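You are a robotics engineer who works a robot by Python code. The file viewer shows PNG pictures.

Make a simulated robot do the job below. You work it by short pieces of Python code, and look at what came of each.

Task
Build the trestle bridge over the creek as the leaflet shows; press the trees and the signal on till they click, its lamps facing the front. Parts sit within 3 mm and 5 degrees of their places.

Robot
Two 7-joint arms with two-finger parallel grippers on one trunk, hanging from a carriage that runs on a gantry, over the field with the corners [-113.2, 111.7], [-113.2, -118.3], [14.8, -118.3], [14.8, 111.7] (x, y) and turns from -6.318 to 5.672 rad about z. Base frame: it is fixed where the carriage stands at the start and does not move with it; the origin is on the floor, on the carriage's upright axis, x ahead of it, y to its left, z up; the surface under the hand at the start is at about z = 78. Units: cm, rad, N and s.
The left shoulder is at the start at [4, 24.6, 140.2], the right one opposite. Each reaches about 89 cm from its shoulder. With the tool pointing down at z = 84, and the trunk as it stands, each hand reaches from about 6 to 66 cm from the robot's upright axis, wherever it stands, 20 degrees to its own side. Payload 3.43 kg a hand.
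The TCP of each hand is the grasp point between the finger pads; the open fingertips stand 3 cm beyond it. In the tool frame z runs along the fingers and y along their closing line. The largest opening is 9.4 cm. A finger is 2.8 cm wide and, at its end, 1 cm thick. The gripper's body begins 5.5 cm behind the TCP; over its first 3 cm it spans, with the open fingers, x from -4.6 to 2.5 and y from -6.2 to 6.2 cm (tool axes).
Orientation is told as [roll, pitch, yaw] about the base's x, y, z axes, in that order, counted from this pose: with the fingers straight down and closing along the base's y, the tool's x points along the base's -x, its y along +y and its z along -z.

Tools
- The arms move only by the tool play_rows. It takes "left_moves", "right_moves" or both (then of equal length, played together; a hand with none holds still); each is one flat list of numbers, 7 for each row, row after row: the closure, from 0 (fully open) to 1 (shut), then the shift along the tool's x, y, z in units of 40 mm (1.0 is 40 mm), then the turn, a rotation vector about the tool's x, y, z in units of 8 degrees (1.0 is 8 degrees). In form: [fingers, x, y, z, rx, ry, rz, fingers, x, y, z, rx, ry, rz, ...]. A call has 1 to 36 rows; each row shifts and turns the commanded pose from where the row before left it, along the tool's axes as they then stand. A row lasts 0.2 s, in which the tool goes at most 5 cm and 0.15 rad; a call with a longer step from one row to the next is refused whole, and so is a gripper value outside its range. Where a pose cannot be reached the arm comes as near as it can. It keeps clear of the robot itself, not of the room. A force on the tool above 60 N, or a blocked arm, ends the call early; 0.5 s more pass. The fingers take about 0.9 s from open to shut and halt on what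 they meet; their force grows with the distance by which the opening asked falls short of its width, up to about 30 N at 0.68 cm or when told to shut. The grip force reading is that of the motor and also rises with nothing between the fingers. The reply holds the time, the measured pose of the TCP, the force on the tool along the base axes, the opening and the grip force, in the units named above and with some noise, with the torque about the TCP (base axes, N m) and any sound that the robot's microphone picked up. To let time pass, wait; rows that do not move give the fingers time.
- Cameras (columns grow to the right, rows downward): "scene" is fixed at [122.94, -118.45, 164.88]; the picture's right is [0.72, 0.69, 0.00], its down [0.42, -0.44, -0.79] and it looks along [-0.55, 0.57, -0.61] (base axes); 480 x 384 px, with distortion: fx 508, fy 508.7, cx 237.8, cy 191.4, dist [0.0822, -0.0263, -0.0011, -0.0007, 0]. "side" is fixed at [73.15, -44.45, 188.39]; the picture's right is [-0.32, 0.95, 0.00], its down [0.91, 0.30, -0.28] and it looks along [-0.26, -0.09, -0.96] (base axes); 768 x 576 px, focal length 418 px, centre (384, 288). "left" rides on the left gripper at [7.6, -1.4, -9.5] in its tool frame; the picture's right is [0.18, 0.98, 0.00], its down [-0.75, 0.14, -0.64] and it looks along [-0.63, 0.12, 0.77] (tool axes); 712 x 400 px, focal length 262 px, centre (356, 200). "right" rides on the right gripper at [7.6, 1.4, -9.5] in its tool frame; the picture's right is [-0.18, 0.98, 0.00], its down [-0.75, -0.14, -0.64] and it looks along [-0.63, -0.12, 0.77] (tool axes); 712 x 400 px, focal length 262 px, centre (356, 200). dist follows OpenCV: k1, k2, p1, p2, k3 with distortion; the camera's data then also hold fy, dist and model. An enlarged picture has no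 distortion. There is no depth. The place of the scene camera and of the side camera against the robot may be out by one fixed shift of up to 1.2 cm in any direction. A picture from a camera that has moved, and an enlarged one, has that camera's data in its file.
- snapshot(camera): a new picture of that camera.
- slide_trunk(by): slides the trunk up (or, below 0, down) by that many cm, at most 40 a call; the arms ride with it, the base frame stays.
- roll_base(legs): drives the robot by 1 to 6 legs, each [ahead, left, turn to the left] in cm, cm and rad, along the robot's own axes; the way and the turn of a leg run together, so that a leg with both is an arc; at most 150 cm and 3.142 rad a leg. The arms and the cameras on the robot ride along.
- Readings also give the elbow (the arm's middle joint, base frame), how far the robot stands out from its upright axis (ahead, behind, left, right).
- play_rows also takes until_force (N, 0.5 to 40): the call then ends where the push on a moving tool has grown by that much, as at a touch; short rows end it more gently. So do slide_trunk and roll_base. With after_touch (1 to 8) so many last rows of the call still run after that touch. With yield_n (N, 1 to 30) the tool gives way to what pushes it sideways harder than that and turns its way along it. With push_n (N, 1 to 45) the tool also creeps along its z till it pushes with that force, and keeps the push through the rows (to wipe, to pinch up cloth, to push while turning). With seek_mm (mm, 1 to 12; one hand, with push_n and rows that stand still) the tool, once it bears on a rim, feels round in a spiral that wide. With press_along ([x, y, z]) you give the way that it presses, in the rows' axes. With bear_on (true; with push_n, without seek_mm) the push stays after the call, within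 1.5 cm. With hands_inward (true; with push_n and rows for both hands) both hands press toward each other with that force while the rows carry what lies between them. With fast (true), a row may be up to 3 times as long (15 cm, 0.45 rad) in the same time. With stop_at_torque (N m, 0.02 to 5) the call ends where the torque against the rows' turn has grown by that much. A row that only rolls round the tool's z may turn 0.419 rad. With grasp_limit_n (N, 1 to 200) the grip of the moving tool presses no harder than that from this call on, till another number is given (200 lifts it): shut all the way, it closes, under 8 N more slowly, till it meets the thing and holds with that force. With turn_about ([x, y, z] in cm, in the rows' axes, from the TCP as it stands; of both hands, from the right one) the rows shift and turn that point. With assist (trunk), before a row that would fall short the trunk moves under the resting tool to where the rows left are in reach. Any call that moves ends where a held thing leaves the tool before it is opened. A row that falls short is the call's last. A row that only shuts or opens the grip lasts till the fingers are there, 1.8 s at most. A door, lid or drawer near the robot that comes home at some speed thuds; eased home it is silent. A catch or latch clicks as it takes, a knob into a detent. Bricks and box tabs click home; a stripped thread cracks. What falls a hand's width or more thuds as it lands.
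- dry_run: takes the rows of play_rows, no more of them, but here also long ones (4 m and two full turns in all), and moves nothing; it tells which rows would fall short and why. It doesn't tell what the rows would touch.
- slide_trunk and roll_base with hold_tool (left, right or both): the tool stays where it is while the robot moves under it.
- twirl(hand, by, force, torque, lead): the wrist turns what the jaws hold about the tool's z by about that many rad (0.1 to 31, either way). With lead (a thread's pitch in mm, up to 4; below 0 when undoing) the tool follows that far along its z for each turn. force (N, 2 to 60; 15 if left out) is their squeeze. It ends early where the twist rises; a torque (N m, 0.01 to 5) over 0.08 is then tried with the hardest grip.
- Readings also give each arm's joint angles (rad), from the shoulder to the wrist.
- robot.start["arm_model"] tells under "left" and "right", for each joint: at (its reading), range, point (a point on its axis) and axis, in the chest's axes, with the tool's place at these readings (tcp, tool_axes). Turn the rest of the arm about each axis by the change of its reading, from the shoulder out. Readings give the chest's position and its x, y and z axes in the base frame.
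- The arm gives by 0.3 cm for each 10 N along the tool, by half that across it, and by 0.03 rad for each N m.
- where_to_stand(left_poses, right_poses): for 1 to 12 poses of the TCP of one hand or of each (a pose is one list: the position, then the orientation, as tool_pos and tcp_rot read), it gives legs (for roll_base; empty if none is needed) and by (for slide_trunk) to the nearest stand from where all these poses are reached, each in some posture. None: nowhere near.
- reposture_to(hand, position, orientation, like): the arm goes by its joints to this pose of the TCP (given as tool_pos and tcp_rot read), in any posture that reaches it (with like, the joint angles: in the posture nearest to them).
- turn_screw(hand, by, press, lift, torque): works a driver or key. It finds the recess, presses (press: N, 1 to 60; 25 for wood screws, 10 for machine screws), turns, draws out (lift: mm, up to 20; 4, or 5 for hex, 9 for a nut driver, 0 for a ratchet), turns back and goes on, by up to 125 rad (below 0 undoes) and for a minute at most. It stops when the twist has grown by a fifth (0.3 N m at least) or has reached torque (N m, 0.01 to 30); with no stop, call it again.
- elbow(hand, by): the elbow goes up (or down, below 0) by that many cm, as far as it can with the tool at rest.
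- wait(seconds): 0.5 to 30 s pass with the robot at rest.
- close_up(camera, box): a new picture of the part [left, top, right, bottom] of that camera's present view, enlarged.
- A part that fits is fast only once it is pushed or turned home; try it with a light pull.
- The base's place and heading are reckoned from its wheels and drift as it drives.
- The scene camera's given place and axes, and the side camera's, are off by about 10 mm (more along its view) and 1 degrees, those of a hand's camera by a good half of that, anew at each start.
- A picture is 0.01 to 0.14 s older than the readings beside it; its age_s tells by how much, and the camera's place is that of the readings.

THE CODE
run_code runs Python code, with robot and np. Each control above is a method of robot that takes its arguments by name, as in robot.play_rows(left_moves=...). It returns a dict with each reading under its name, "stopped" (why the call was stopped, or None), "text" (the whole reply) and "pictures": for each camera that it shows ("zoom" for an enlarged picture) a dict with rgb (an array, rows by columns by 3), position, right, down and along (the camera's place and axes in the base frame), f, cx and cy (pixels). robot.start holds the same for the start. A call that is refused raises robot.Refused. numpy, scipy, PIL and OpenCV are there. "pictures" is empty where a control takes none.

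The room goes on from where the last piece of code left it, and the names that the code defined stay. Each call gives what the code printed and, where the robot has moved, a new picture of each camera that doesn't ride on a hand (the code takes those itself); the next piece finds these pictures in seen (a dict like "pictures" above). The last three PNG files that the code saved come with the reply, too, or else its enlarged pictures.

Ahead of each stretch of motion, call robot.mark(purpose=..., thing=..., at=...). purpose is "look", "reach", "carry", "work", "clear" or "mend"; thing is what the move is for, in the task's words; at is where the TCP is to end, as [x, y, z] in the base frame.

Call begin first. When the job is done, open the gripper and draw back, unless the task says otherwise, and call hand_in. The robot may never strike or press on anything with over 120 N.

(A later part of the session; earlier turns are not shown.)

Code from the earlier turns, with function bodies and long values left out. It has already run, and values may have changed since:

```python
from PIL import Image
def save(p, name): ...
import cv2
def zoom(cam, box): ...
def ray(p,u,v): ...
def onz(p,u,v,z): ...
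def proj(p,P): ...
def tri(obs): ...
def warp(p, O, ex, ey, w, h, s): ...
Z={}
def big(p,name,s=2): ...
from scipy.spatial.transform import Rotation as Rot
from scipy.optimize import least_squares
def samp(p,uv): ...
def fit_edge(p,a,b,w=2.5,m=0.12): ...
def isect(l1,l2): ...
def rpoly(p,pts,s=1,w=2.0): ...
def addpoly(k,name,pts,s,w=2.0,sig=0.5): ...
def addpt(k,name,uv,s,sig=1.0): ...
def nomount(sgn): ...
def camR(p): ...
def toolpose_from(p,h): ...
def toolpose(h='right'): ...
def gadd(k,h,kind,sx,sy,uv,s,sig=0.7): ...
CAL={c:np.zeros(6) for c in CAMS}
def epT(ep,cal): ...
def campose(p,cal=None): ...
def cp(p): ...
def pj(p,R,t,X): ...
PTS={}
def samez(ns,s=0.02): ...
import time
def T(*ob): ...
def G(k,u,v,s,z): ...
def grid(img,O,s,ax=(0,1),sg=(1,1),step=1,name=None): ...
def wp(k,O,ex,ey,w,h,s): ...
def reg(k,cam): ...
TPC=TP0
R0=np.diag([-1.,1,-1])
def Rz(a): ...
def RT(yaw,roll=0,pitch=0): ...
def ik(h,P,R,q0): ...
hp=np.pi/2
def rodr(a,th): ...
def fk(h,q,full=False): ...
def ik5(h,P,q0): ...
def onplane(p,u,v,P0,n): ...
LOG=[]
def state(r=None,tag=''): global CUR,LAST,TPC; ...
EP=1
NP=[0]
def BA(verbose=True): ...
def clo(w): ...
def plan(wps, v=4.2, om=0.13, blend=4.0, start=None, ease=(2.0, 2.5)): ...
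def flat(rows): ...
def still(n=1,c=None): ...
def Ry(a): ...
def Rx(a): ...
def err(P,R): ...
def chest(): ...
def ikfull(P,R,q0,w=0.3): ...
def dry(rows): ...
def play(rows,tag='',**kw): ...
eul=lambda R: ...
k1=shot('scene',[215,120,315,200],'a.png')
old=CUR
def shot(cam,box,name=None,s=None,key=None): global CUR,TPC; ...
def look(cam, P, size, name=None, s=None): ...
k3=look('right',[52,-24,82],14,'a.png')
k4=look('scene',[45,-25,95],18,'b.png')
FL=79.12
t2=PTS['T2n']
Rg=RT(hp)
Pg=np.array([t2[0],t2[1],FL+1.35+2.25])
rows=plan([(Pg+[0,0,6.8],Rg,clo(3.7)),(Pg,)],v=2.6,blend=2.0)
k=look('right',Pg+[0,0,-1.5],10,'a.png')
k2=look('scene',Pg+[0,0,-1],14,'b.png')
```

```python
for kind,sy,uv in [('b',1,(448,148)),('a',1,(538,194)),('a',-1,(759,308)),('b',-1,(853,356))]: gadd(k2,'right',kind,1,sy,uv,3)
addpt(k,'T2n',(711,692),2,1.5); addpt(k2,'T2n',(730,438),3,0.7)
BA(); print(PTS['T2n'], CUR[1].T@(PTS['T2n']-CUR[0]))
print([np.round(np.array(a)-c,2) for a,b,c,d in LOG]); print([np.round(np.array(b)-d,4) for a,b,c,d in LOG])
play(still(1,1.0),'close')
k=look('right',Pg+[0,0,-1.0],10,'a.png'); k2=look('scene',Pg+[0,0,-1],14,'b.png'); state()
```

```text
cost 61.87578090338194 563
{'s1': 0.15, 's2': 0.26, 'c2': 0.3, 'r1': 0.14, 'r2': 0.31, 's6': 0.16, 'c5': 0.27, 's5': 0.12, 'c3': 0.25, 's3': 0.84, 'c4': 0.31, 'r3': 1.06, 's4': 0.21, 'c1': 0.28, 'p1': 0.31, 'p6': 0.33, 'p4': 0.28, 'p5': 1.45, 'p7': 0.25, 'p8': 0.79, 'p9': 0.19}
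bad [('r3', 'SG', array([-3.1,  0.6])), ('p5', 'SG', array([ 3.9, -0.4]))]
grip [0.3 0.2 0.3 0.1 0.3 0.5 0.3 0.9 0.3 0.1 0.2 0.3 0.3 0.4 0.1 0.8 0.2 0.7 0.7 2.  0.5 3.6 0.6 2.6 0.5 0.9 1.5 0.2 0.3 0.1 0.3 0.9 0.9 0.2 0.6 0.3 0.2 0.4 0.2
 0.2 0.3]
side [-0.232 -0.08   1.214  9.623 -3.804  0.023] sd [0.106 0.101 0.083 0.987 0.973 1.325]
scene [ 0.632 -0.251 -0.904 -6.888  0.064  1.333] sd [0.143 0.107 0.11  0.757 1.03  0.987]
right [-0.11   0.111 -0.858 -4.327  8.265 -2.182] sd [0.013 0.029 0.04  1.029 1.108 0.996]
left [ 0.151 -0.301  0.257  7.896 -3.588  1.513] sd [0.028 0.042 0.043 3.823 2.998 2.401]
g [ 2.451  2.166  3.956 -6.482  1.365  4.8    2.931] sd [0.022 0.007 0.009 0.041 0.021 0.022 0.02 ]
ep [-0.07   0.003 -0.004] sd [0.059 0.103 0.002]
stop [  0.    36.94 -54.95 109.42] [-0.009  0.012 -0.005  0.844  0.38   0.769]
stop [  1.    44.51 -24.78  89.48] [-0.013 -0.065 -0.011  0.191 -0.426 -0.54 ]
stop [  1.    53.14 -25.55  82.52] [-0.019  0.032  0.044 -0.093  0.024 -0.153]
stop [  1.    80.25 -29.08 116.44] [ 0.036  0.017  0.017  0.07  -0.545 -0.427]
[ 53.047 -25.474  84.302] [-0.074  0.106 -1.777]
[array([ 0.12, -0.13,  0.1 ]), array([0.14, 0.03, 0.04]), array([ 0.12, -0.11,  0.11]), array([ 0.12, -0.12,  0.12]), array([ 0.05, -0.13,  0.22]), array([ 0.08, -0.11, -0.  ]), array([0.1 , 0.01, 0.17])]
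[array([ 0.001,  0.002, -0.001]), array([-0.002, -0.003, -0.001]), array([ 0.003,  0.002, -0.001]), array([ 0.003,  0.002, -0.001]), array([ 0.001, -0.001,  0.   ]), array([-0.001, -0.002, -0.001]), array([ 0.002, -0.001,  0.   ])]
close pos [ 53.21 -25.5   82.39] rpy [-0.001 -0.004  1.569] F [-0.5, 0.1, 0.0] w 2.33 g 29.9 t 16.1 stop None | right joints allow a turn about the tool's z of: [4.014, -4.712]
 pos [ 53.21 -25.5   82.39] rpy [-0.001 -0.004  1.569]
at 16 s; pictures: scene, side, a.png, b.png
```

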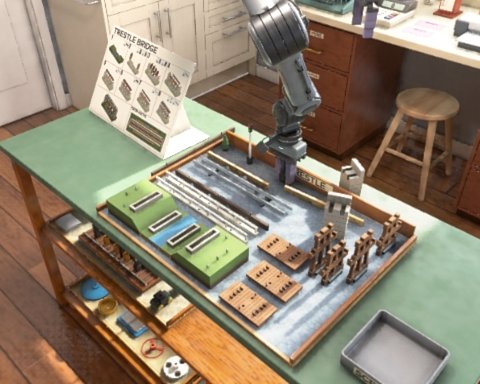

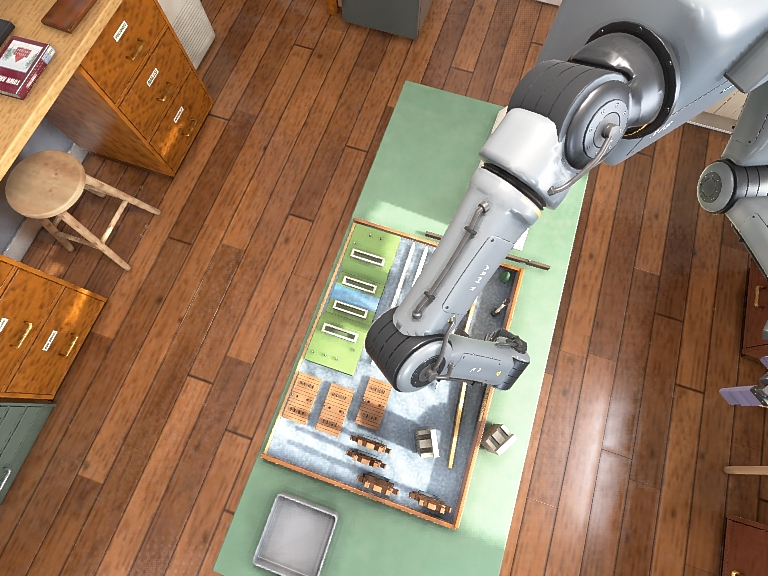

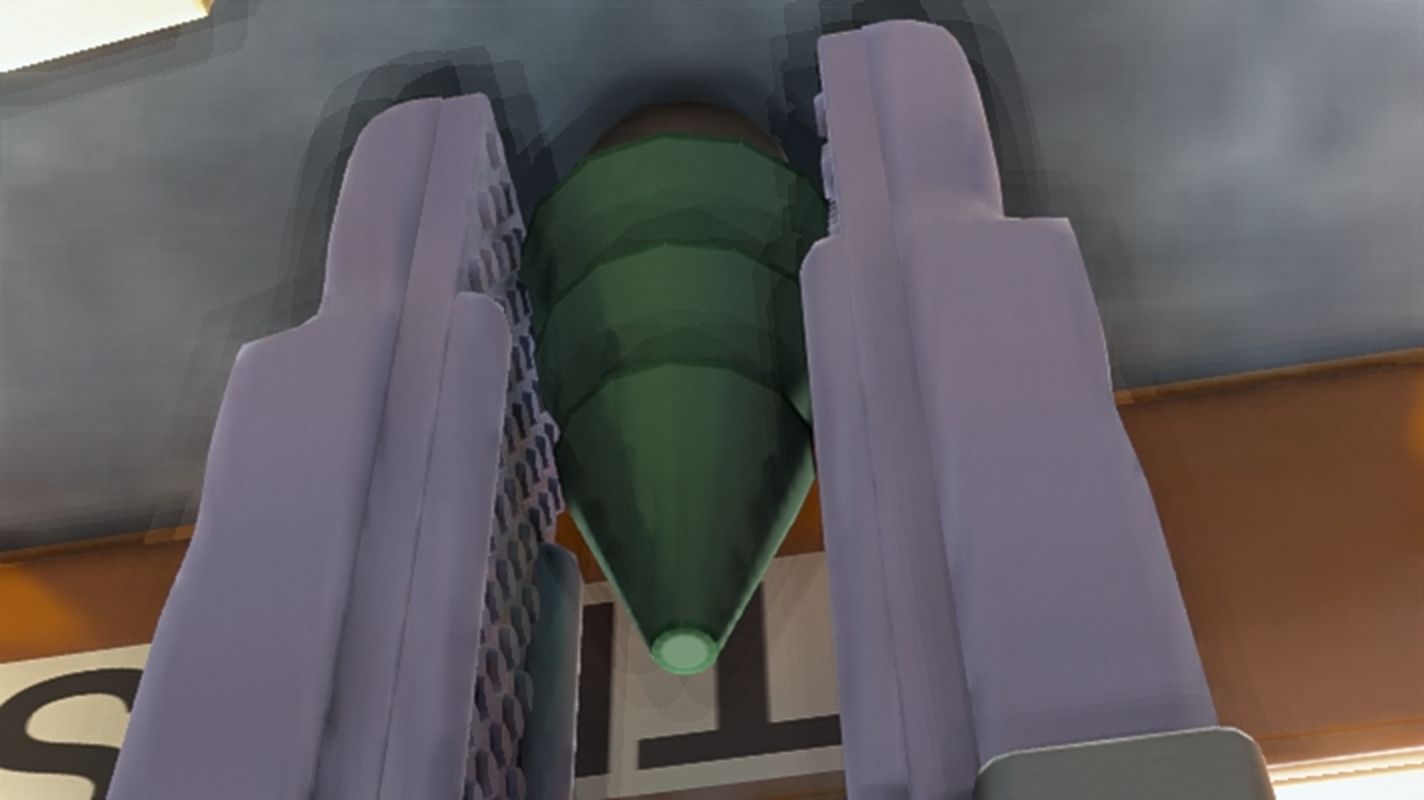

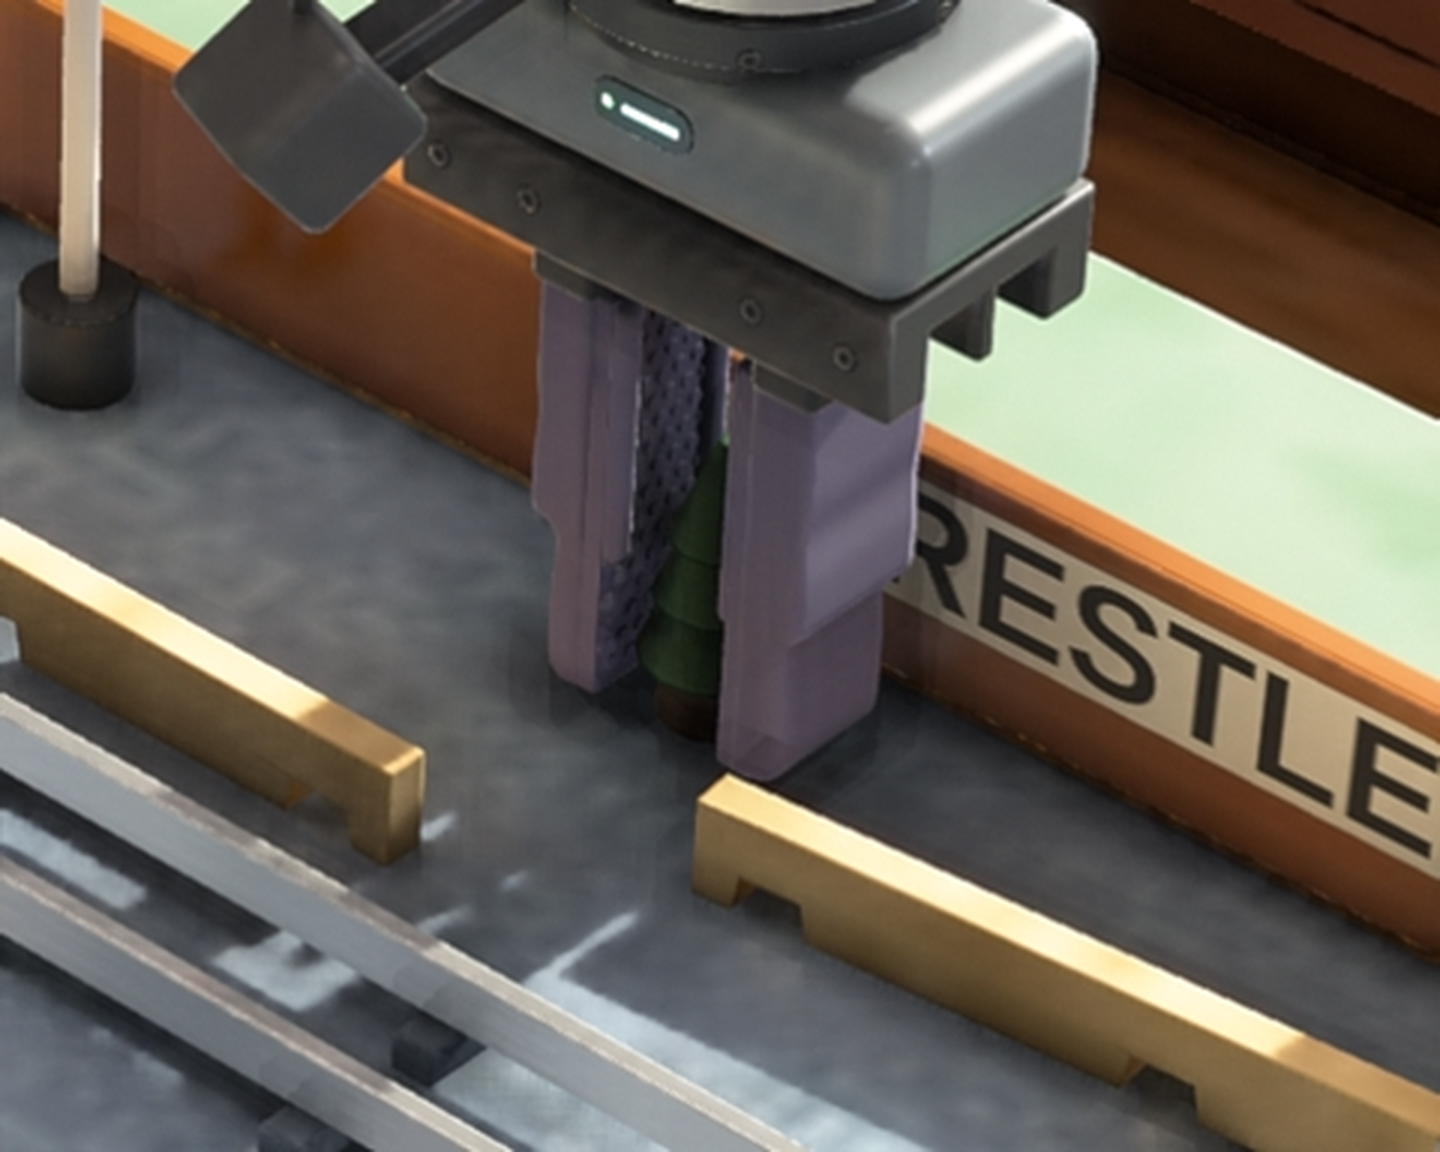

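```python
for kind,sy,uv in [('b',1,(437,154)),('a',1,(528,200)),('a',-1,(750,311)),('b',-1,(843,358))]: gadd(k2,'right',kind,1,sy,uv,3)
for kk in ('p9',k2):
    t,R=Z[kk]['tp']['right']; g=CAL['g']
    print(kk,t,[np.round(proj(cp(Z[kk]),t+R@[g[0],y,g[3]])*3) for y in (g[2],g[1],-g[1],-g[2])], Z[kk]['cx'],Z[kk]['cy'],Z[kk]['f'])
ims=[np.array(grid(wp(kk,[50,-22.78,84],[1,0,0],[0,0,-1],7,5,100),[50,-22.78,84],100,(0,2),(1,-1),0.5)) for kk in ('p6','p8',k,'p9')]
Image.fromarray(np.vstack([np.hstack(ims[:2]),np.hstack(ims[2:])])).save('a.png')
for kk in ('p6','p8',k): print(Z[kk]['position'],Z[kk]['age_s'])
```

```text
p9 [ 53.144 -25.549  82.524] [array([447., 153.]), array([537., 199.]), array([759., 312.]), array([853., 359.])] -45.3 296.7 3054.8
p11 [ 53.214 -25.496  82.391] [array([448., 164.]), array([537., 209.]), array([760., 321.]), array([854., 368.])] -45.9 297.4 3055.6
[ 43.97 -32.41  99.08] 0.039
[ 51.76 -33.19  92.03] 0.026
[ 51.76 -33.17  91.86] 0.026
at 16 s; pictures: a.png
```

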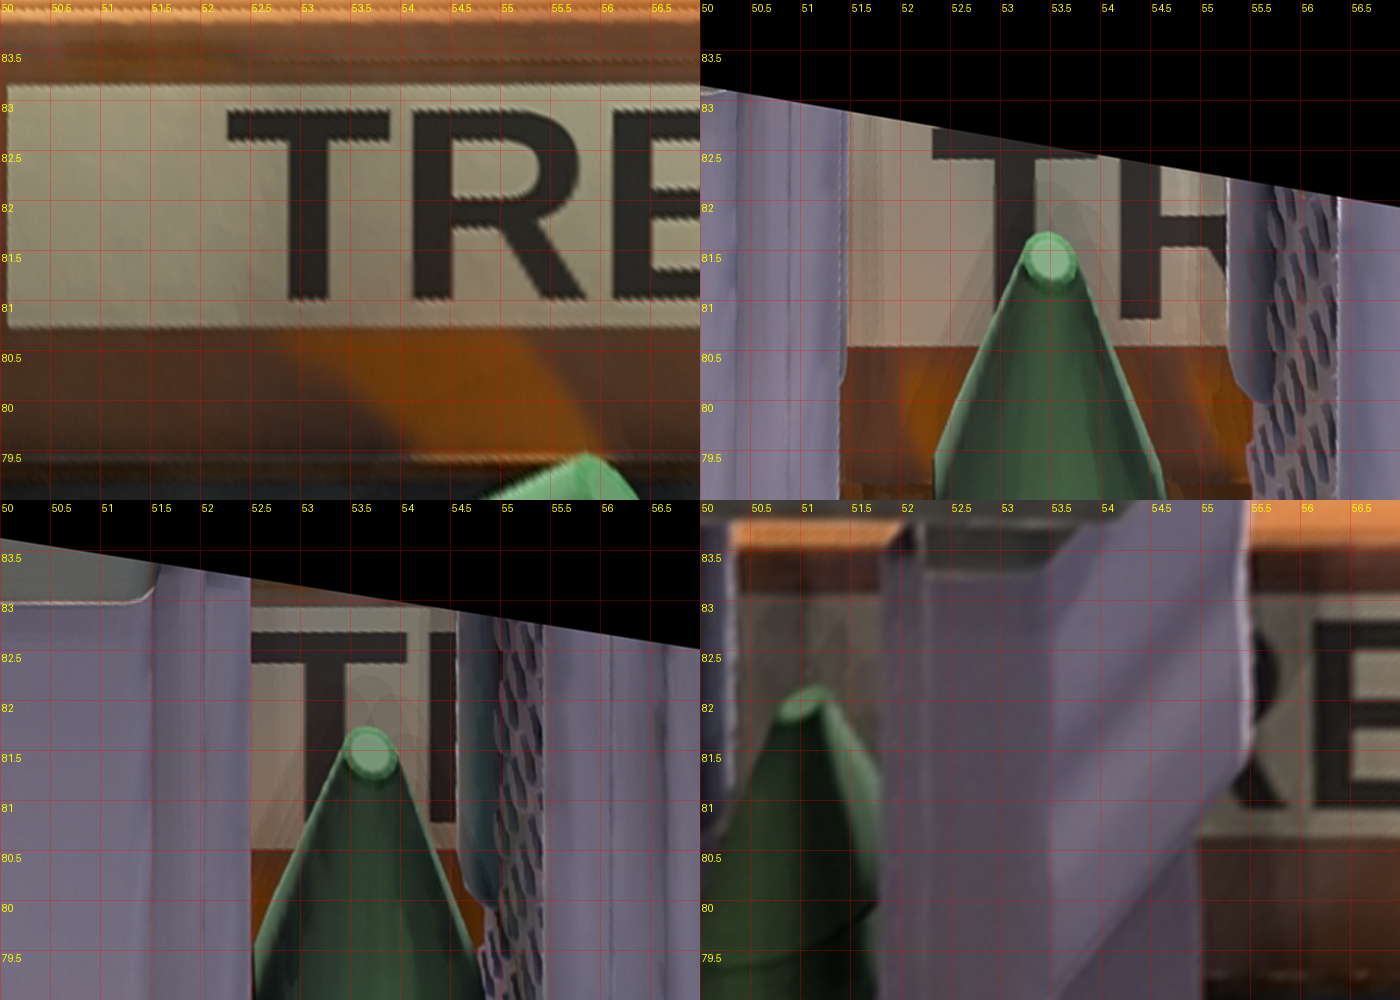

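```python
SIGP=np.array([0.1,0.1,0.1,0.003,0.003,0.003]); BA(False)
PEGC={'treeL':(('s1',717,313,2),('c2',224,315,3)),'aL1':(('s1',866,236,2),('c2',244,203,3)),'aL2':(('s1',968,268,2),('c2',331,156,3)),'sig':(('s2',408,592,2),('c2',997,881,3)),'aR1':(('s2',528,623,2),('c2',1088,799,3)),'aR2':(('s2',638,662,2),('c2',1177,735,3)),'treeR':(('s2',803,575,2),('c2',1171,610,3))}
PEG={n:T(*v)[0] for n,v in PEGC.items()}; print(PEG); print(CAL)
pg=PEG['treeR']; Ph=pg+[0,0,3.3+2.2]; Rg=RT(0)
robot.mark(purpose='carry',thing='tree',at=(pg+[0,0,2.4]).round(1).tolist())
rows=plan([(CUR[0]+[0,-0.5,9],),(Ph+[0,0,3.5],Rg),(Ph,)],blend=4); print(len(rows))
play(rows); err(Ph,Rg); print(LAST['right_joint angles'])
k=shot('right',[0,0,712,400],'a.png'); k1=look('right',pg+[0,-2,0],16,'b.png'); k2=look('scene',pg+[0,-2,5],20,'c.png'); print(k,k1,k2)
```

```text
{'treeL': array([ 34.2 , -66.44,  84.31]), 'aL1': array([ 30.8 , -63.24,  84.54]), 'aL2': array([ 30.82, -60.24,  84.55]), 'sig': array([ 64.74, -66.48,  84.35]), 'aR1': array([ 64.52, -63.25,  84.57]), 'aR2': array([ 64.55, -60.24,  84.61]), 'treeR': array([ 61.12, -57.03,  84.4 ])}
{'side': array([-0.259, -0.033,  1.147,  0.01 , -0.004, -0.001]), 'scene': array([ 0.748, -0.28 , -1.007, -0.007, -0.001,  0.001]), 'right': array([-0.108,  0.119, -0.866, -0.004,  0.008, -0.003]), 'left': array([ 0.15 , -0.293,  0.249,  0.008, -0.004,  0.002]), 'g': array([ 2.447,  2.167,  3.959, -6.489,  1.366,  4.802,  2.93 ]), 'ep': array([-0.001, -0.054, -0.004])}
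18
 pos [ 60.97 -57.19  90.3 ] rpy [-0.005  0.004 -0.002] F [0.2, 0.8, -0.5] w 2.33 g 29.6 t 20.2 stop None | right joints allow a turn about the tool's z of: [0.524, -5.411]
  err pos [-0.154 -0.16   0.404] rot mrad [-4.6  4.3 -2.1]
[0.284, 1.62, -1.871, 1.731, 0.009, -0.113, 2.45]
p12 p13 p14
at 20 s; pictures: scene, side, a.png, b.png, c.png
```

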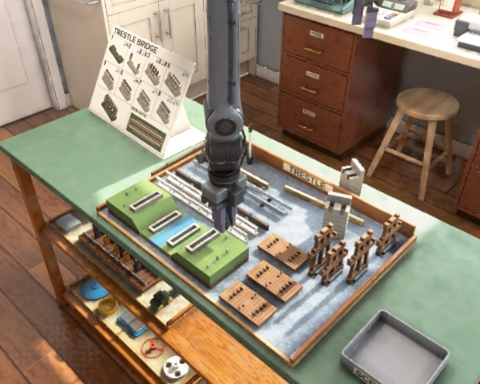

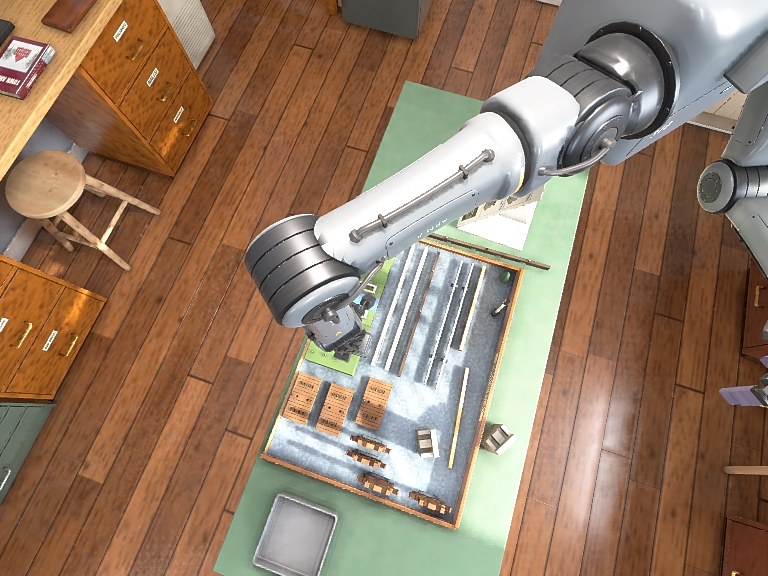

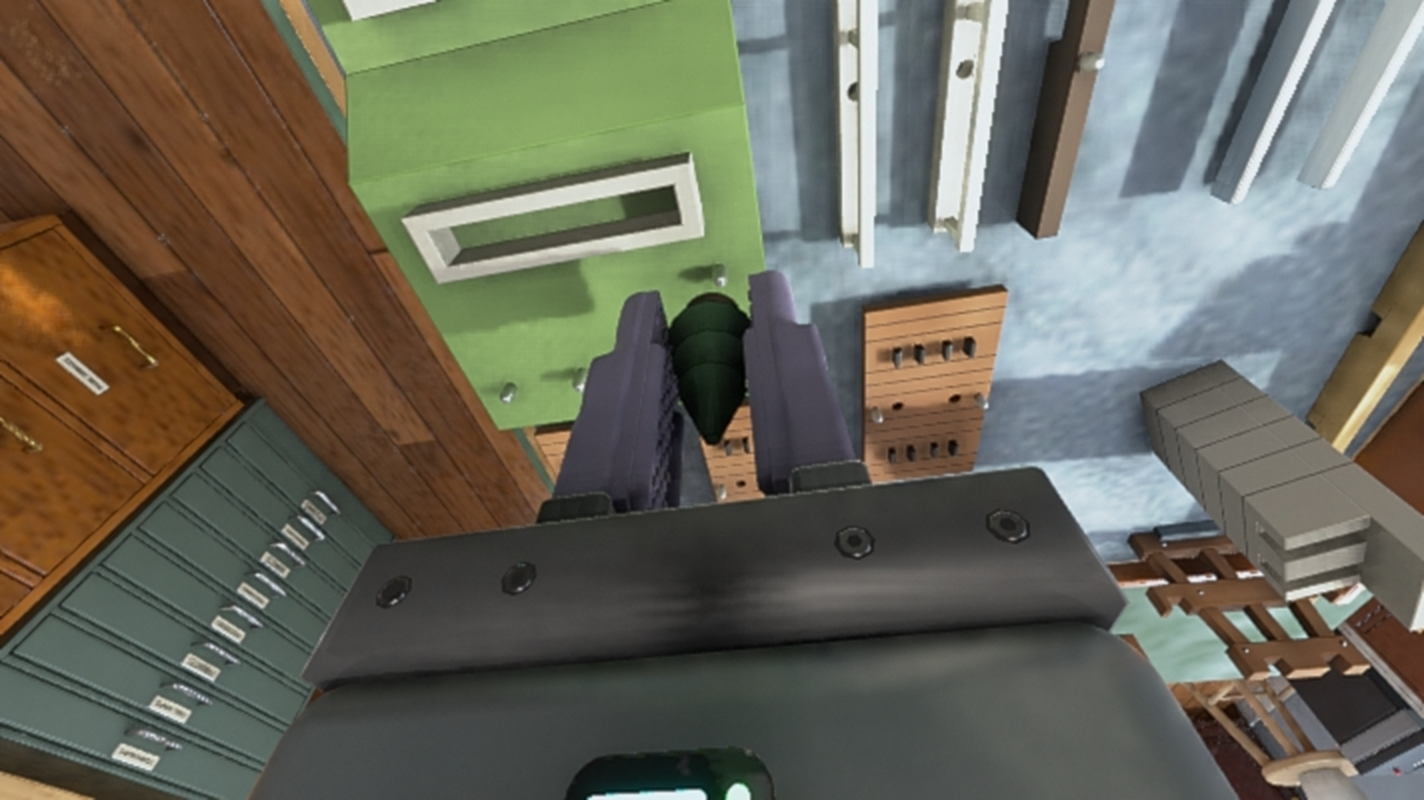

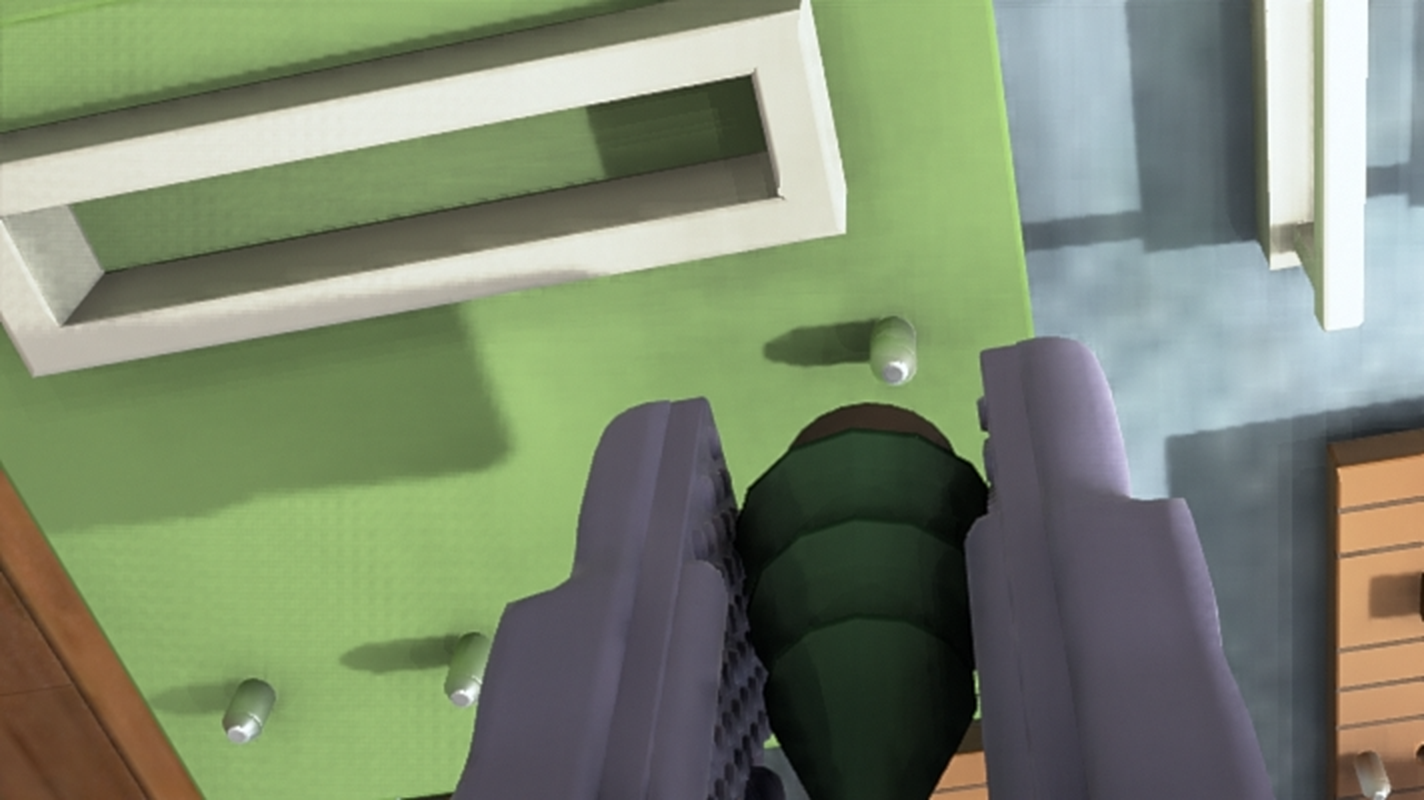

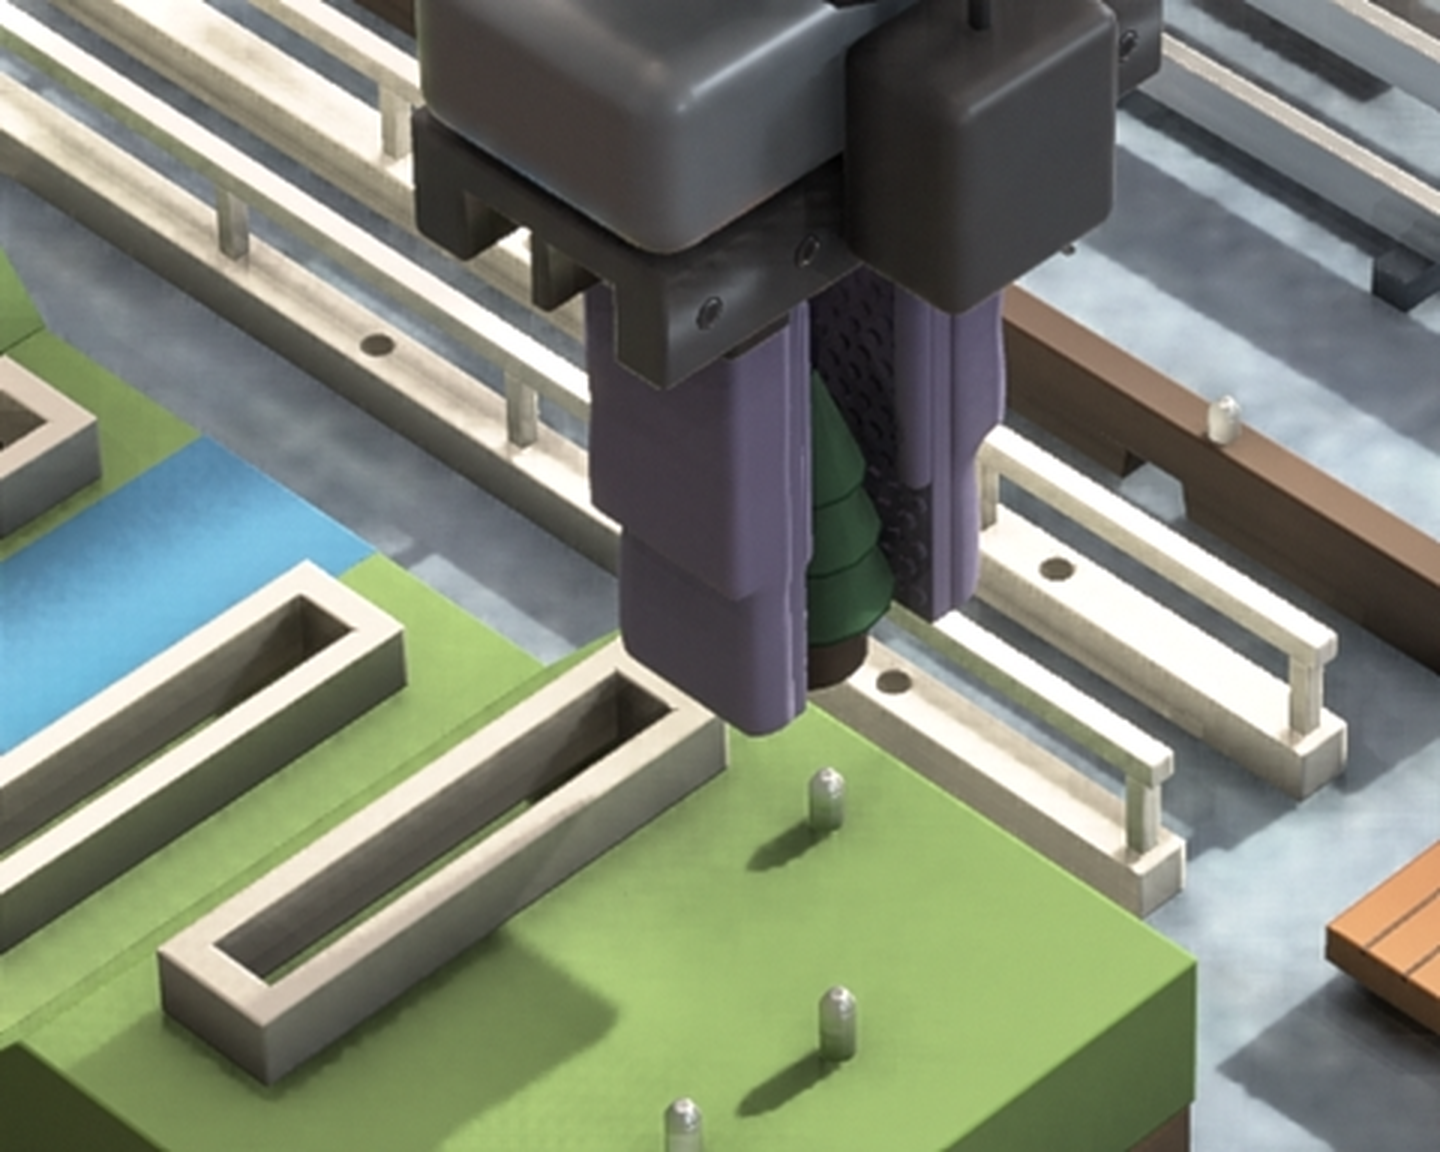

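```python
for n,v in PEGC.items():
    for kk,u,vv,s in v: addpt(kk,n,(u,vv),s,0.8)
for n,uv in [('S4i1',(756,70)),('S4i2',(782,197)),('S4i3',(62,325)),('S4o1',(800,11)),('S4o2',(846,233)),('S4o3',(33,377)),('treeR',(895,372)),('sig',(239,733)),('aR1',(461,697))]: addpt('p13',n,uv,2,1.2)
addpoly('p12','S4o',[(402,221),(690,162),(704,236),(437,282)],2,1.0,0.5)
addpt('p12','D30',(866,313),2,0.7); addpt('p12','D31',(1008,291),2,0.7)
for kind,sy,uv in [('b',-1,(709,313)),('a',-1,(808,250)),('b',1,(1128,45))]: gadd('p14','right',kind,-1,sy,uv,3)
for n,uv in [('treeR',(827,772)),('aR2',(839,991)),('aR1',(683,1103))]: addpt('p14',n,uv,3,0.7)
addpt('r1','aL1',(325,157),2,1.5); addpt('r1','aL2',(495,119),2,1.5); addpt('r1','treeL',(230,413),2,1.5)
BA()
S=np.array([[PTS[f'S{a}{b}{i}'] for i in range(4)] for a in (1,2,3,4) for b in 'io']).reshape(4,8,3)
c=S.mean(1); BC=c.mean(0); byaw=np.polyfit(c[:,0],c[:,1],1)[0]; print(BC,byaw)
loc=lambda P:(np.array(P)-[BC[0],BC[1],0])@Rz(byaw)
print(loc(c)); print(np.abs(loc(S)-loc(c)[:,None]).reshape(4,2,4,3).mean(2)[...,:2].reshape(4,4))
for n in PEGC: print(n,loc(PTS[n]))
print('bank',[loc(T(*a)[0]) for a in [(('s2',328,657,2),('c2',1016,989,3)),(('s2',790,819,2),('c2',1382,718,3)),(('s1',735,128,2),('c2',55,274,3)),(('s1',1160,257,2),('c2',416,80,3)),(('s1',538,711,2),('c2',457,640,3)),(('s1',960,848,2),('c2',813,421,3))]])
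print('socket floor',loc(T(('p13',104,272,2),('s2',533,381,2))[0]),loc(G('p13',104,272,2,83.45)),loc(G('p13',75,205,2,83.45)),loc(G('p13',766,152,2,83.45)))
```

```text
cost 73.48656263301328 659
{'s1': 0.17, 's2': 0.42, 'c2': 0.29, 'r1': 0.27, 'r2': 0.33, 's6': 0.16, 'c5': 0.26, 's5': 0.12, 'c3': 0.25, 's3': 0.76, 'c4': 0.36, 'r3': 1.02, 's4': 0.21, 'c1': 0.28, 'p1': 0.31, 'p6': 0.15, 'p4': 0.24, 'p5': 1.37, 'p7': 0.2, 'p8': 0.4, 'p9': 0.08, 'p13': 1.3, 'p12': 0.16, 'p14': 0.23}
bad [('r3', 'SG', array([-3.2,  0.4])), ('p5', 'SG', array([ 3.8, -0.3])), ('p13', 'S4o1', array([ 3.9, -2. ])), ('p13', 'S4o2', array([ 2.2, -0.2]))]
grip [0.2 0.2 0.3 0.4 0.1 0.6 0.3 0.5 0.3 0.1 0.3 0.1 0.3 0.5 0.1 0.8 0.4 0.9 0.6 1.8 0.5 3.6 0.6 2.5 0.7 0.6 1.1 0.1 0.2 0.1 0.3 0.9 0.9 0.1 0.6 0.1 0.1 0.1 0.2
 0.2 0.2 0.4 0.2 0.2 0.2 0.4 0.2 0.1]
side [-0.233  0.006  1.144  9.767 -4.194 -1.297] sd [0.133 0.124 0.146 1.137 1.245 1.758]
scene [ 0.843 -0.307 -1.004 -7.536 -1.171  0.523] sd [0.203 0.147 0.196 1.037 1.501 1.354]
right [-0.107  0.114 -0.876 -4.138  7.839 -2.673] sd [0.016 0.033 0.043 1.655 1.451 1.323]
left [ 0.151 -0.299  0.242  7.917 -3.578  1.52 ] sd [0.028 0.043 0.046 3.859 2.999 2.405]
g [ 2.453  2.168  3.961 -6.492  1.367  4.804  2.93 ] sd [0.02  0.008 0.01  0.043 0.021 0.022 0.02 ]
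ep [-0.015 -0.083 -0.003] sd [0.102 0.154 0.003]
stop [  0.    36.94 -54.95 109.42] [-0.008  0.051  0.005  1.224 -0.175  1.26 ]
stop [  1.    44.51 -24.78  89.48] [ 0.028 -0.068 -0.024  0.69  -1.438 -1.454]
stop [  1.    53.14 -25.55  82.52] [ 0.029  0.043  0.044  0.6    0.436 -0.751]
stop [  1.    53.21 -25.5   82.39] [-0.125 -0.018  0.087 -0.074 -0.863  0.149]
stop [  1.    60.97 -57.19  90.3 ] [-0.037 -0.033 -0.027  0.468  0.903 -0.347]
stop [  1.    80.25 -29.08 116.44] [ 0.09   0.08   0.034  0.152 -0.841  0.453]
[ 47.668 -61.716  83.22 ] 0.0013899245337731813
[[-10.548  -0.003  84.625]
 [ -3.52    0.004  81.813]
 [  3.517   0.001  81.816]
 [ 10.552  -0.002  84.628]]
[[0.611 3.928 1.114 4.574]
 [0.612 3.93  1.109 4.572]
 [0.606 3.925 1.117 4.564]
 [0.612 3.941 1.113 4.557]]
treeL [-13.462  -4.723  84.314]
aL1 [-16.875  -1.509  84.513]
aL2 [-16.864   1.481  84.516]
sig [17.085 -4.76  84.309]
aR1 [16.865 -1.522 84.555]
aR2 [16.92   1.474 84.62 ]
treeR [13.457  4.71  84.361]
bank [array([19.254, -6.291, 83.47 ]), array([19.281,  6.319, 83.38 ]), array([-19.256,  -6.317,  83.46 ]), array([-19.329,   6.303,  83.38 ]), array([-2.026, -6.191, 80.68 ]), array([-2.029,  6.199, 80.54 ])]
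socket floor [10.947 -3.719 83.88 ] [11.147 -3.879 83.45 ] [10.367 -3.818 83.45 ] [11.168  3.761 83.45 ]
at 20 s; pictures: none, as the robot has not moved
```

```python
def loop(pts): pts=np.array(pts,float); return [(pts[i],pts[(i+1)%len(pts)]) for i in range(len(pts))]
def rect(cx,cy,hx,hy,z): return loop([(cx-hx,cy-hy,z),(cx-hx,cy+hy,z),(cx+hx,cy+hy,z),(cx+hx,cy-hy,z)])
def circ(cx,cy,r,z,n=16): a=np.arange(n)*2*np.pi/n; return loop(np.c_[cx+r*np.cos(a),cy+r*np.sin(a),np.full(n,z)])
def box(x0,x1,y0,y1,z0,z1): return [(x0,y0,z0),(x1,y1,z1)]
def mk(segs,boxes): return {'segs':np.array(segs,float).reshape(-1,2,3),'boxes':np.array(boxes,float).reshape(-1,2,3)}
def boxedges(x0,x1,y0,y1,z0,z1):
    cx,cy,hx,hy=(x0+x1)/2,(y0+y1)/2,(x1-x0)/2,(y1-y0)/2
    return rect(cx,cy,hx,hy,z0)+rect(cx,cy,hx,hy,z1)+[((x,y,z0),(x,y,z1)) for x in (x0,x1) for y in (y0,y1)]
BANK=83.45; CREEK=80.63; SX=[-10.55,-3.518,3.518,10.55]; SZ=[84.627,81.815,81.815,84.627]
sg=[];bx=[box(-19.28,-8.3,-6.3,6.3,79.1,BANK),box(8.3,19.28,-6.3,6.3,79.1,BANK),box(-19.28,19.28,-6.3,6.3,79.1,CREEK)]
for x,z in zip(SX,SZ):
    sg+=rect(x,0,1.113,4.567,z)+rect(x,0,0.61,3.93,z)
    bx+=[box(x-1.113,x-.61,-4.567,4.567,z-1.18,z),box(x+.61,x+1.113,-4.567,4.567,z-1.18,z),box(x-1.113,x+1.113,-4.567,-3.93,z-1.18,z),box(x-1.113,x+1.113,3.93,4.567,z-1.18,z)]
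MOD={'base':mk(sg,bx)}
MOD['tree']=mk(circ(0,0,.85,0)+circ(0,0,1.24,1.35)+circ(0,0,1.05,2.4)+circ(0,0,.85,3.5)+circ(0,0,.17,5.2,8),[box(-.6,.6,-.6,.6,0,3.6),box(-.87,.87,-.87,.87,1.33,1.4),box(-.72,.72,-.72,.72,1.4,2.45),box(-1.1,1.1,-.4,.4,1.33,1.5),box(-.4,.4,-1.1,1.1,1.33,1.5),box(-.3,.3,-.3,.3,3.5,4.4)])
RB=Rz(byaw); TB=np.array([BC[0],BC[1],0.])
def B2W(x,y,z): return RB@np.array([x,y,z])+TB
OBJ={'base':{'m':'base','R':RB,'t':TB}}
def gripboxes(w):
    h=w/2; e=0.12
    return np.array([box(-1.45-e,1.45+e,h-0.02,h+1.05+e,-0.1,3.0+e),box(-1.45-e,1.45+e,-h-1.05-e,-h+0.02,-0.1,3.0+e),box(-1.5-e,1.5+e,h-0.3,h+1.6+e,-5.6,0.1+e),box(-1.5-e,1.5+e,-h-1.6-e,-h+0.3,-5.6,0.1+e),box(-2.5-e,2.5+e,-4.8-e,4.8+e,-11,-5.5+e),box(-4.7,-2,-1.8,1.8,-10,-5.4),box(-4.2,4.2,-4.2,4.2,-30,-11.5)],float)
def hidden(X,C,occ):
    hid=np.zeros(len(X),bool)
    for R,t,bs,sh in occ:
        if not len(bs): continue
        a=(X-t)@R; c=(C-t)@R; d=c-a; d=np.where(np.abs(d)<1e-9,1e-9,d)
        t0=(bs[None,:,0]+sh-a[:,None])/d[:,None]; t1=(bs[None,:,1]-sh-a[:,None])/d[:,None]
        lo=np.minimum(t0,t1).max(-1); hi=np.maximum(t0,t1).min(-1); hid|=((hi>np.maximum(lo,0))&(lo<1)).any(1)
    return hid
def model_samples(m,step):
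    X=[];D=[];I=[]
    for i,(a,b) in enumerate(m['segs']):
        L=np.linalg.norm(b-a); n=max(1,int(L/step)); f=(np.arange(n)+.5)/n; f=0.5+(f-.5)*max(0.3,1-0.12/L)
        X.append(a+f[:,None]*(b-a)); D.append(np.tile((b-a)/L,(n,1))); I.append(np.full(n,i)*1000+np.arange(n)//5)
    return np.vstack(X),np.vstack(D),np.concatenate(I)
def rv(v): return Rot.from_rotvec(v).as_matrix()
def track(keys,free={},use=None,sigE=(0.15,0.004),ws=(0.22,0.12,0.07,0.05),show=None,pts=(),width=None,quiet=False,coarse=0.3):
    """free: name -> 6 sigmas (object frame). Objects with 'held' are given in the tool frame."""
    t0,Rt0=Z[keys[0]]['tp']['right']; fn=list(free); x=np.zeros(6+6*len(fn)); use=use or list(OBJ); width=LAST['right_grip_width'] if width is None else width
    def hand(x): return rv(x[3:6])@Rt0, t0+x[:3]
    def opose(n,x):
        o=OBJ[n]; R,t=o['R'],o['t']
        if n in free: d=x[6+6*fn.index(n):][:6]; t=t+R@d[:3]; R=R@rv(d[3:])
        if o.get('held'): Rh,th=hand(x); R,t=Rh@R,Rh@t+th
        return R,t
    base={k:campose(Z[k]) for k in keys}
    def cam(k,x):
        R,t=base[k]
        if Z[k]['cam']=='right':
            tk,Rk=Z[k]['tp']['right']; Rh,th=hand(x); return Rh@Rk.T@R, th+Rh@Rk.T@(t-tk)
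        return R,t
    sig=np.r_[[sigE[0]]*3,[sigE[1]]*3,np.concatenate([np.array(free[n],float) for n in fn]) if fn else []]+1e-7
    SM={n:model_samples(MOD[OBJ[n]['m']],0.12) for n in use}
    for it,w in enumerate(ws):
        obs=[]; Rh,th=hand(x)
        occ=[(Rh,th,gripboxes(width),0.0)]+[(*opose(n,x),MOD[OBJ[n]['m']]['boxes'],0.02) for n in OBJ]
        for k in keys:
            p=Z[k]; Rc,tc=cam(k,x); H,W=p['rgb'].shape[:2]
            for n in use:
                Xl,Dl,I=SM[n]; R,t=opose(n,x); X=Xl@R.T+t; dep=(X-tc)@Rc[:,2]; uv=pj(p,Rc,tc,X)
                ok=(dep>2)&(uv[:,0]>4)&(uv[:,0]<W-4)&(uv[:,1]>4)&(uv[:,1]<H-4)
                if ok.sum()<3: continue
                ok[ok]=~hidden(X[ok],tc,occ)
                if ok.sum()<3: continue
                Xl,Dl,I,X,uv,dep=Xl[ok],Dl[ok],I[ok],X[ok],uv[ok],dep[ok]
                tg=pj(p,Rc,tc,X+0.01*Dl@R.T)-uv; tg/=np.linalg.norm(tg,axis=1)[:,None]+1e-12; nr=np.c_[-tg[:,1],tg[:,0]]; sc=p['f']/dep
                if it==0 and coarse:
                    sub=slice(None,None,max(1,len(uv)//150)); m=coarse*np.median(sc); g=np.linspace(-m,m,int(min(41,2*m+1))|1); sh=np.stack(np.meshgrid(g,g),-1).reshape(-1,2); h=max(0.7,(g[1]-g[0])*0.6)
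                    q=uv[sub][None]+sh[:,None]; Sx=np.sqrt(np.linalg.norm(samp(p,q+h*nr[sub])-samp(p,q-h*nr[sub]),axis=-1)).mean(1)*(1-0.15*(sh**2).sum(1)/m**2)
                    uv=uv+sh[Sx.argmax()]; ww=0.08
                else: ww=w if it or not coarse else w
                wp_=max(1.5,ww*np.median(sc)); o=np.arange(-wp_-.75,wp_+.76,0.25)
                Im=samp(p,uv[:,None]+o[None,:,None]*nr[:,None]); Gd=Im[:,4:]-Im[:,:-4]; oo=o[2:-2]
                ids,inv=np.unique(I,return_inverse=True); cnt=np.bincount(inv)
                def av(A):
                    out=np.zeros((len(ids),)+A.shape[1:]); np.add.at(out,inv,A); return out/cnt.reshape(-1,*[1]*(A.ndim-1))
                Gc=np.linalg.norm(av(Gd),axis=-1); pk=np.zeros_like(Gc); pk[:,1:-1]=np.where((Gc[:,1:-1]>=Gc[:,:-2])&(Gc[:,1:-1]>=Gc[:,2:]),Gc[:,1:-1],0)
                j=(pk*np.exp(-0.5*(oo/wp_)**2)).argmax(1); r_=np.arange(len(j)); g0=pk[r_,j]; j=np.clip(j,1,len(oo)-2)
                den=Gc[r_,j-1]-2*Gc[r_,j]+Gc[r_,j+1]; off=oo[j]+0.25*np.clip(0.5*(Gc[r_,j-1]-Gc[r_,j+1])/np.where(den<-1e-6,den,-1e9),-1,1)
                good=g0>3.5
                if not good.any(): continue
                n2=av(nr); s2=av(sc); tgt=av(uv)+off[:,None]*n2; sg_=np.hypot(0.35,0.02*s2)/np.sqrt(np.clip(g0/15,0.15,1)*cnt/5)
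                obs.append((k,n,av(Xl)[good],n2[good],tgt[good],sg_[good],s2[good]))
        def res(x,det=False):
            out=[];cs={k:cam(k,x) for k in keys}; ps={n:opose(n,x) for n in OBJ}
            for k,n,Xl,nr,tgt,sg_,s2 in obs:
                R,t=ps[n]; out.append(((pj(Z[k],*cs[k],Xl@R.T+t)-tgt)*nr).sum(1)/(s2 if det else sg_))
            if det: return out
            for k,n,Xl,uv,s in pts:
                R,t=ps[n] if n!='hand' else hand(x); e=(pj(Z[k],*cs[k],R@np.array(Xl,float)+t)-np.array(uv)/s)/0.8; out+= [e,e]
            out=np.concatenate(out) if out else np.zeros(0); out=np.sign(out)*np.sqrt(np.log1p((out/1.5)**2))*1.5
            return np.r_[out,x/sig*1.5]
        r=least_squares(lambda y:res(y*sig),x/sig,max_nfev=15); x=r.x*sig
    cov=np.linalg.inv(r.jac.T@r.jac); sd=np.sqrt(np.diag(cov))*sig*1.5; U=np.array([1,1,1,1e3,1e3,1e3])
    if not quiet:
        print(' fit:',' '.join(f"{o[0]}/{o[1]}:{len(e)},{np.median(np.abs(e))*10:.2f}mm" for o,e in zip(obs,res(x,True))))
        print(' hand err',np.round(x[:6]*U,2),'sd',np.round(sd[:6]*U,2))
    out={'hand':hand(x)[::-1],'rep':(t0,Rt0)}
    for n in OBJ: out[n]=opose(n,x)[::-1]
    if show:
        ims=[]; Rh,th=hand(x); occ=[(Rh,th,gripboxes(width),0.0)]+[(*opose(n,x),MOD[OBJ[n]['m']]['boxes'],0.02) for n in OBJ]
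        for k in keys:
            p=Z[k]; s=show if Z[k]['cam']!='scene' else show*1.25; im=cv2.resize(np.asarray(p['rgb']).astype(np.uint8),None,fx=s,fy=s,interpolation=cv2.INTER_CUBIC); Rc,tc=cam(k,x)
            for n in use:
                R,t=opose(n,x); X=SM[n][0]@R.T+t; X=X[(X-tc)@Rc[:,2]>2]
                if not len(X): continue
                X=X[~hidden(X,tc,occ)]
                for u,v in pj(p,Rc,tc,X)*s:
                    if 0<=u<im.shape[1] and 0<=v<im.shape[0]: cv2.circle(im,(int(u*16-8),int(v*16-8)),13,(255,0,0) if n in free else (0,60,255),-1,cv2.LINE_AA,4)
            ims.append(im)
        for im,nm in zip(ims[:3],'abc'): Image.fromarray(im).save(nm+'.png')
    for i,n in enumerate(fn):
        d=x[6+6*i:][:6]; o=OBJ[n]; o['t']=o['t']+o['R']@d[:3]; o['R']=o['R']@rv(d[3:])
        if not quiet: t,R=out[n]; print(f' {n}: moved',np.round(d*U,2),'sd',np.round(sd[6+6*i:][:6]*U,2),'| in base frame',np.round((t-TB)@RB,2),'rpy mrad',np.round(Rot.from_matrix(RB.T@R).as_euler('xyz')*1e3,1))
    return out
OBJ['tree2']={'m':'tree','held':True,'R':R0.copy(),'t':np.array([-0.05,0,3.33])}
k3=look('right',CUR[0]+[0,0,-1.5],9)
t0=time.time(); o=track(['p13',k3,'p14','p12'],free={'tree2':[.15,.05,.08,.02,.04,0]},show=2); print(time.time()-t0, OBJ['tree2']['t'])
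```

```text
fit: p13/base:66,0.08mm p13/tree2:29,0.16mm p15/tree2:35,0.19mm p14/base:128,0.04mm p14/tree2:13,0.31mm p12/base:75,0.05mm p12/tree2:38,0.24mm
 hand err [-0.01 -0.06 -0.13 -2.13  1.53 -0.31] sd [0.02 0.02 0.04 3.34 3.19 1.65]
 tree2: moved [-0.05  0.   -0.12 12.38  6.84  0.  ] sd [0.02 0.02 0.04 6.32 6.79 0.  ] | in base frame [13.27  4.43 86.72] rpy mrad [ 5.6 12.7 -3.9]
3.6678638458251953 [-0.     0.005  3.446]
at 20 s; pictures: a.png, b.png, c.png
```

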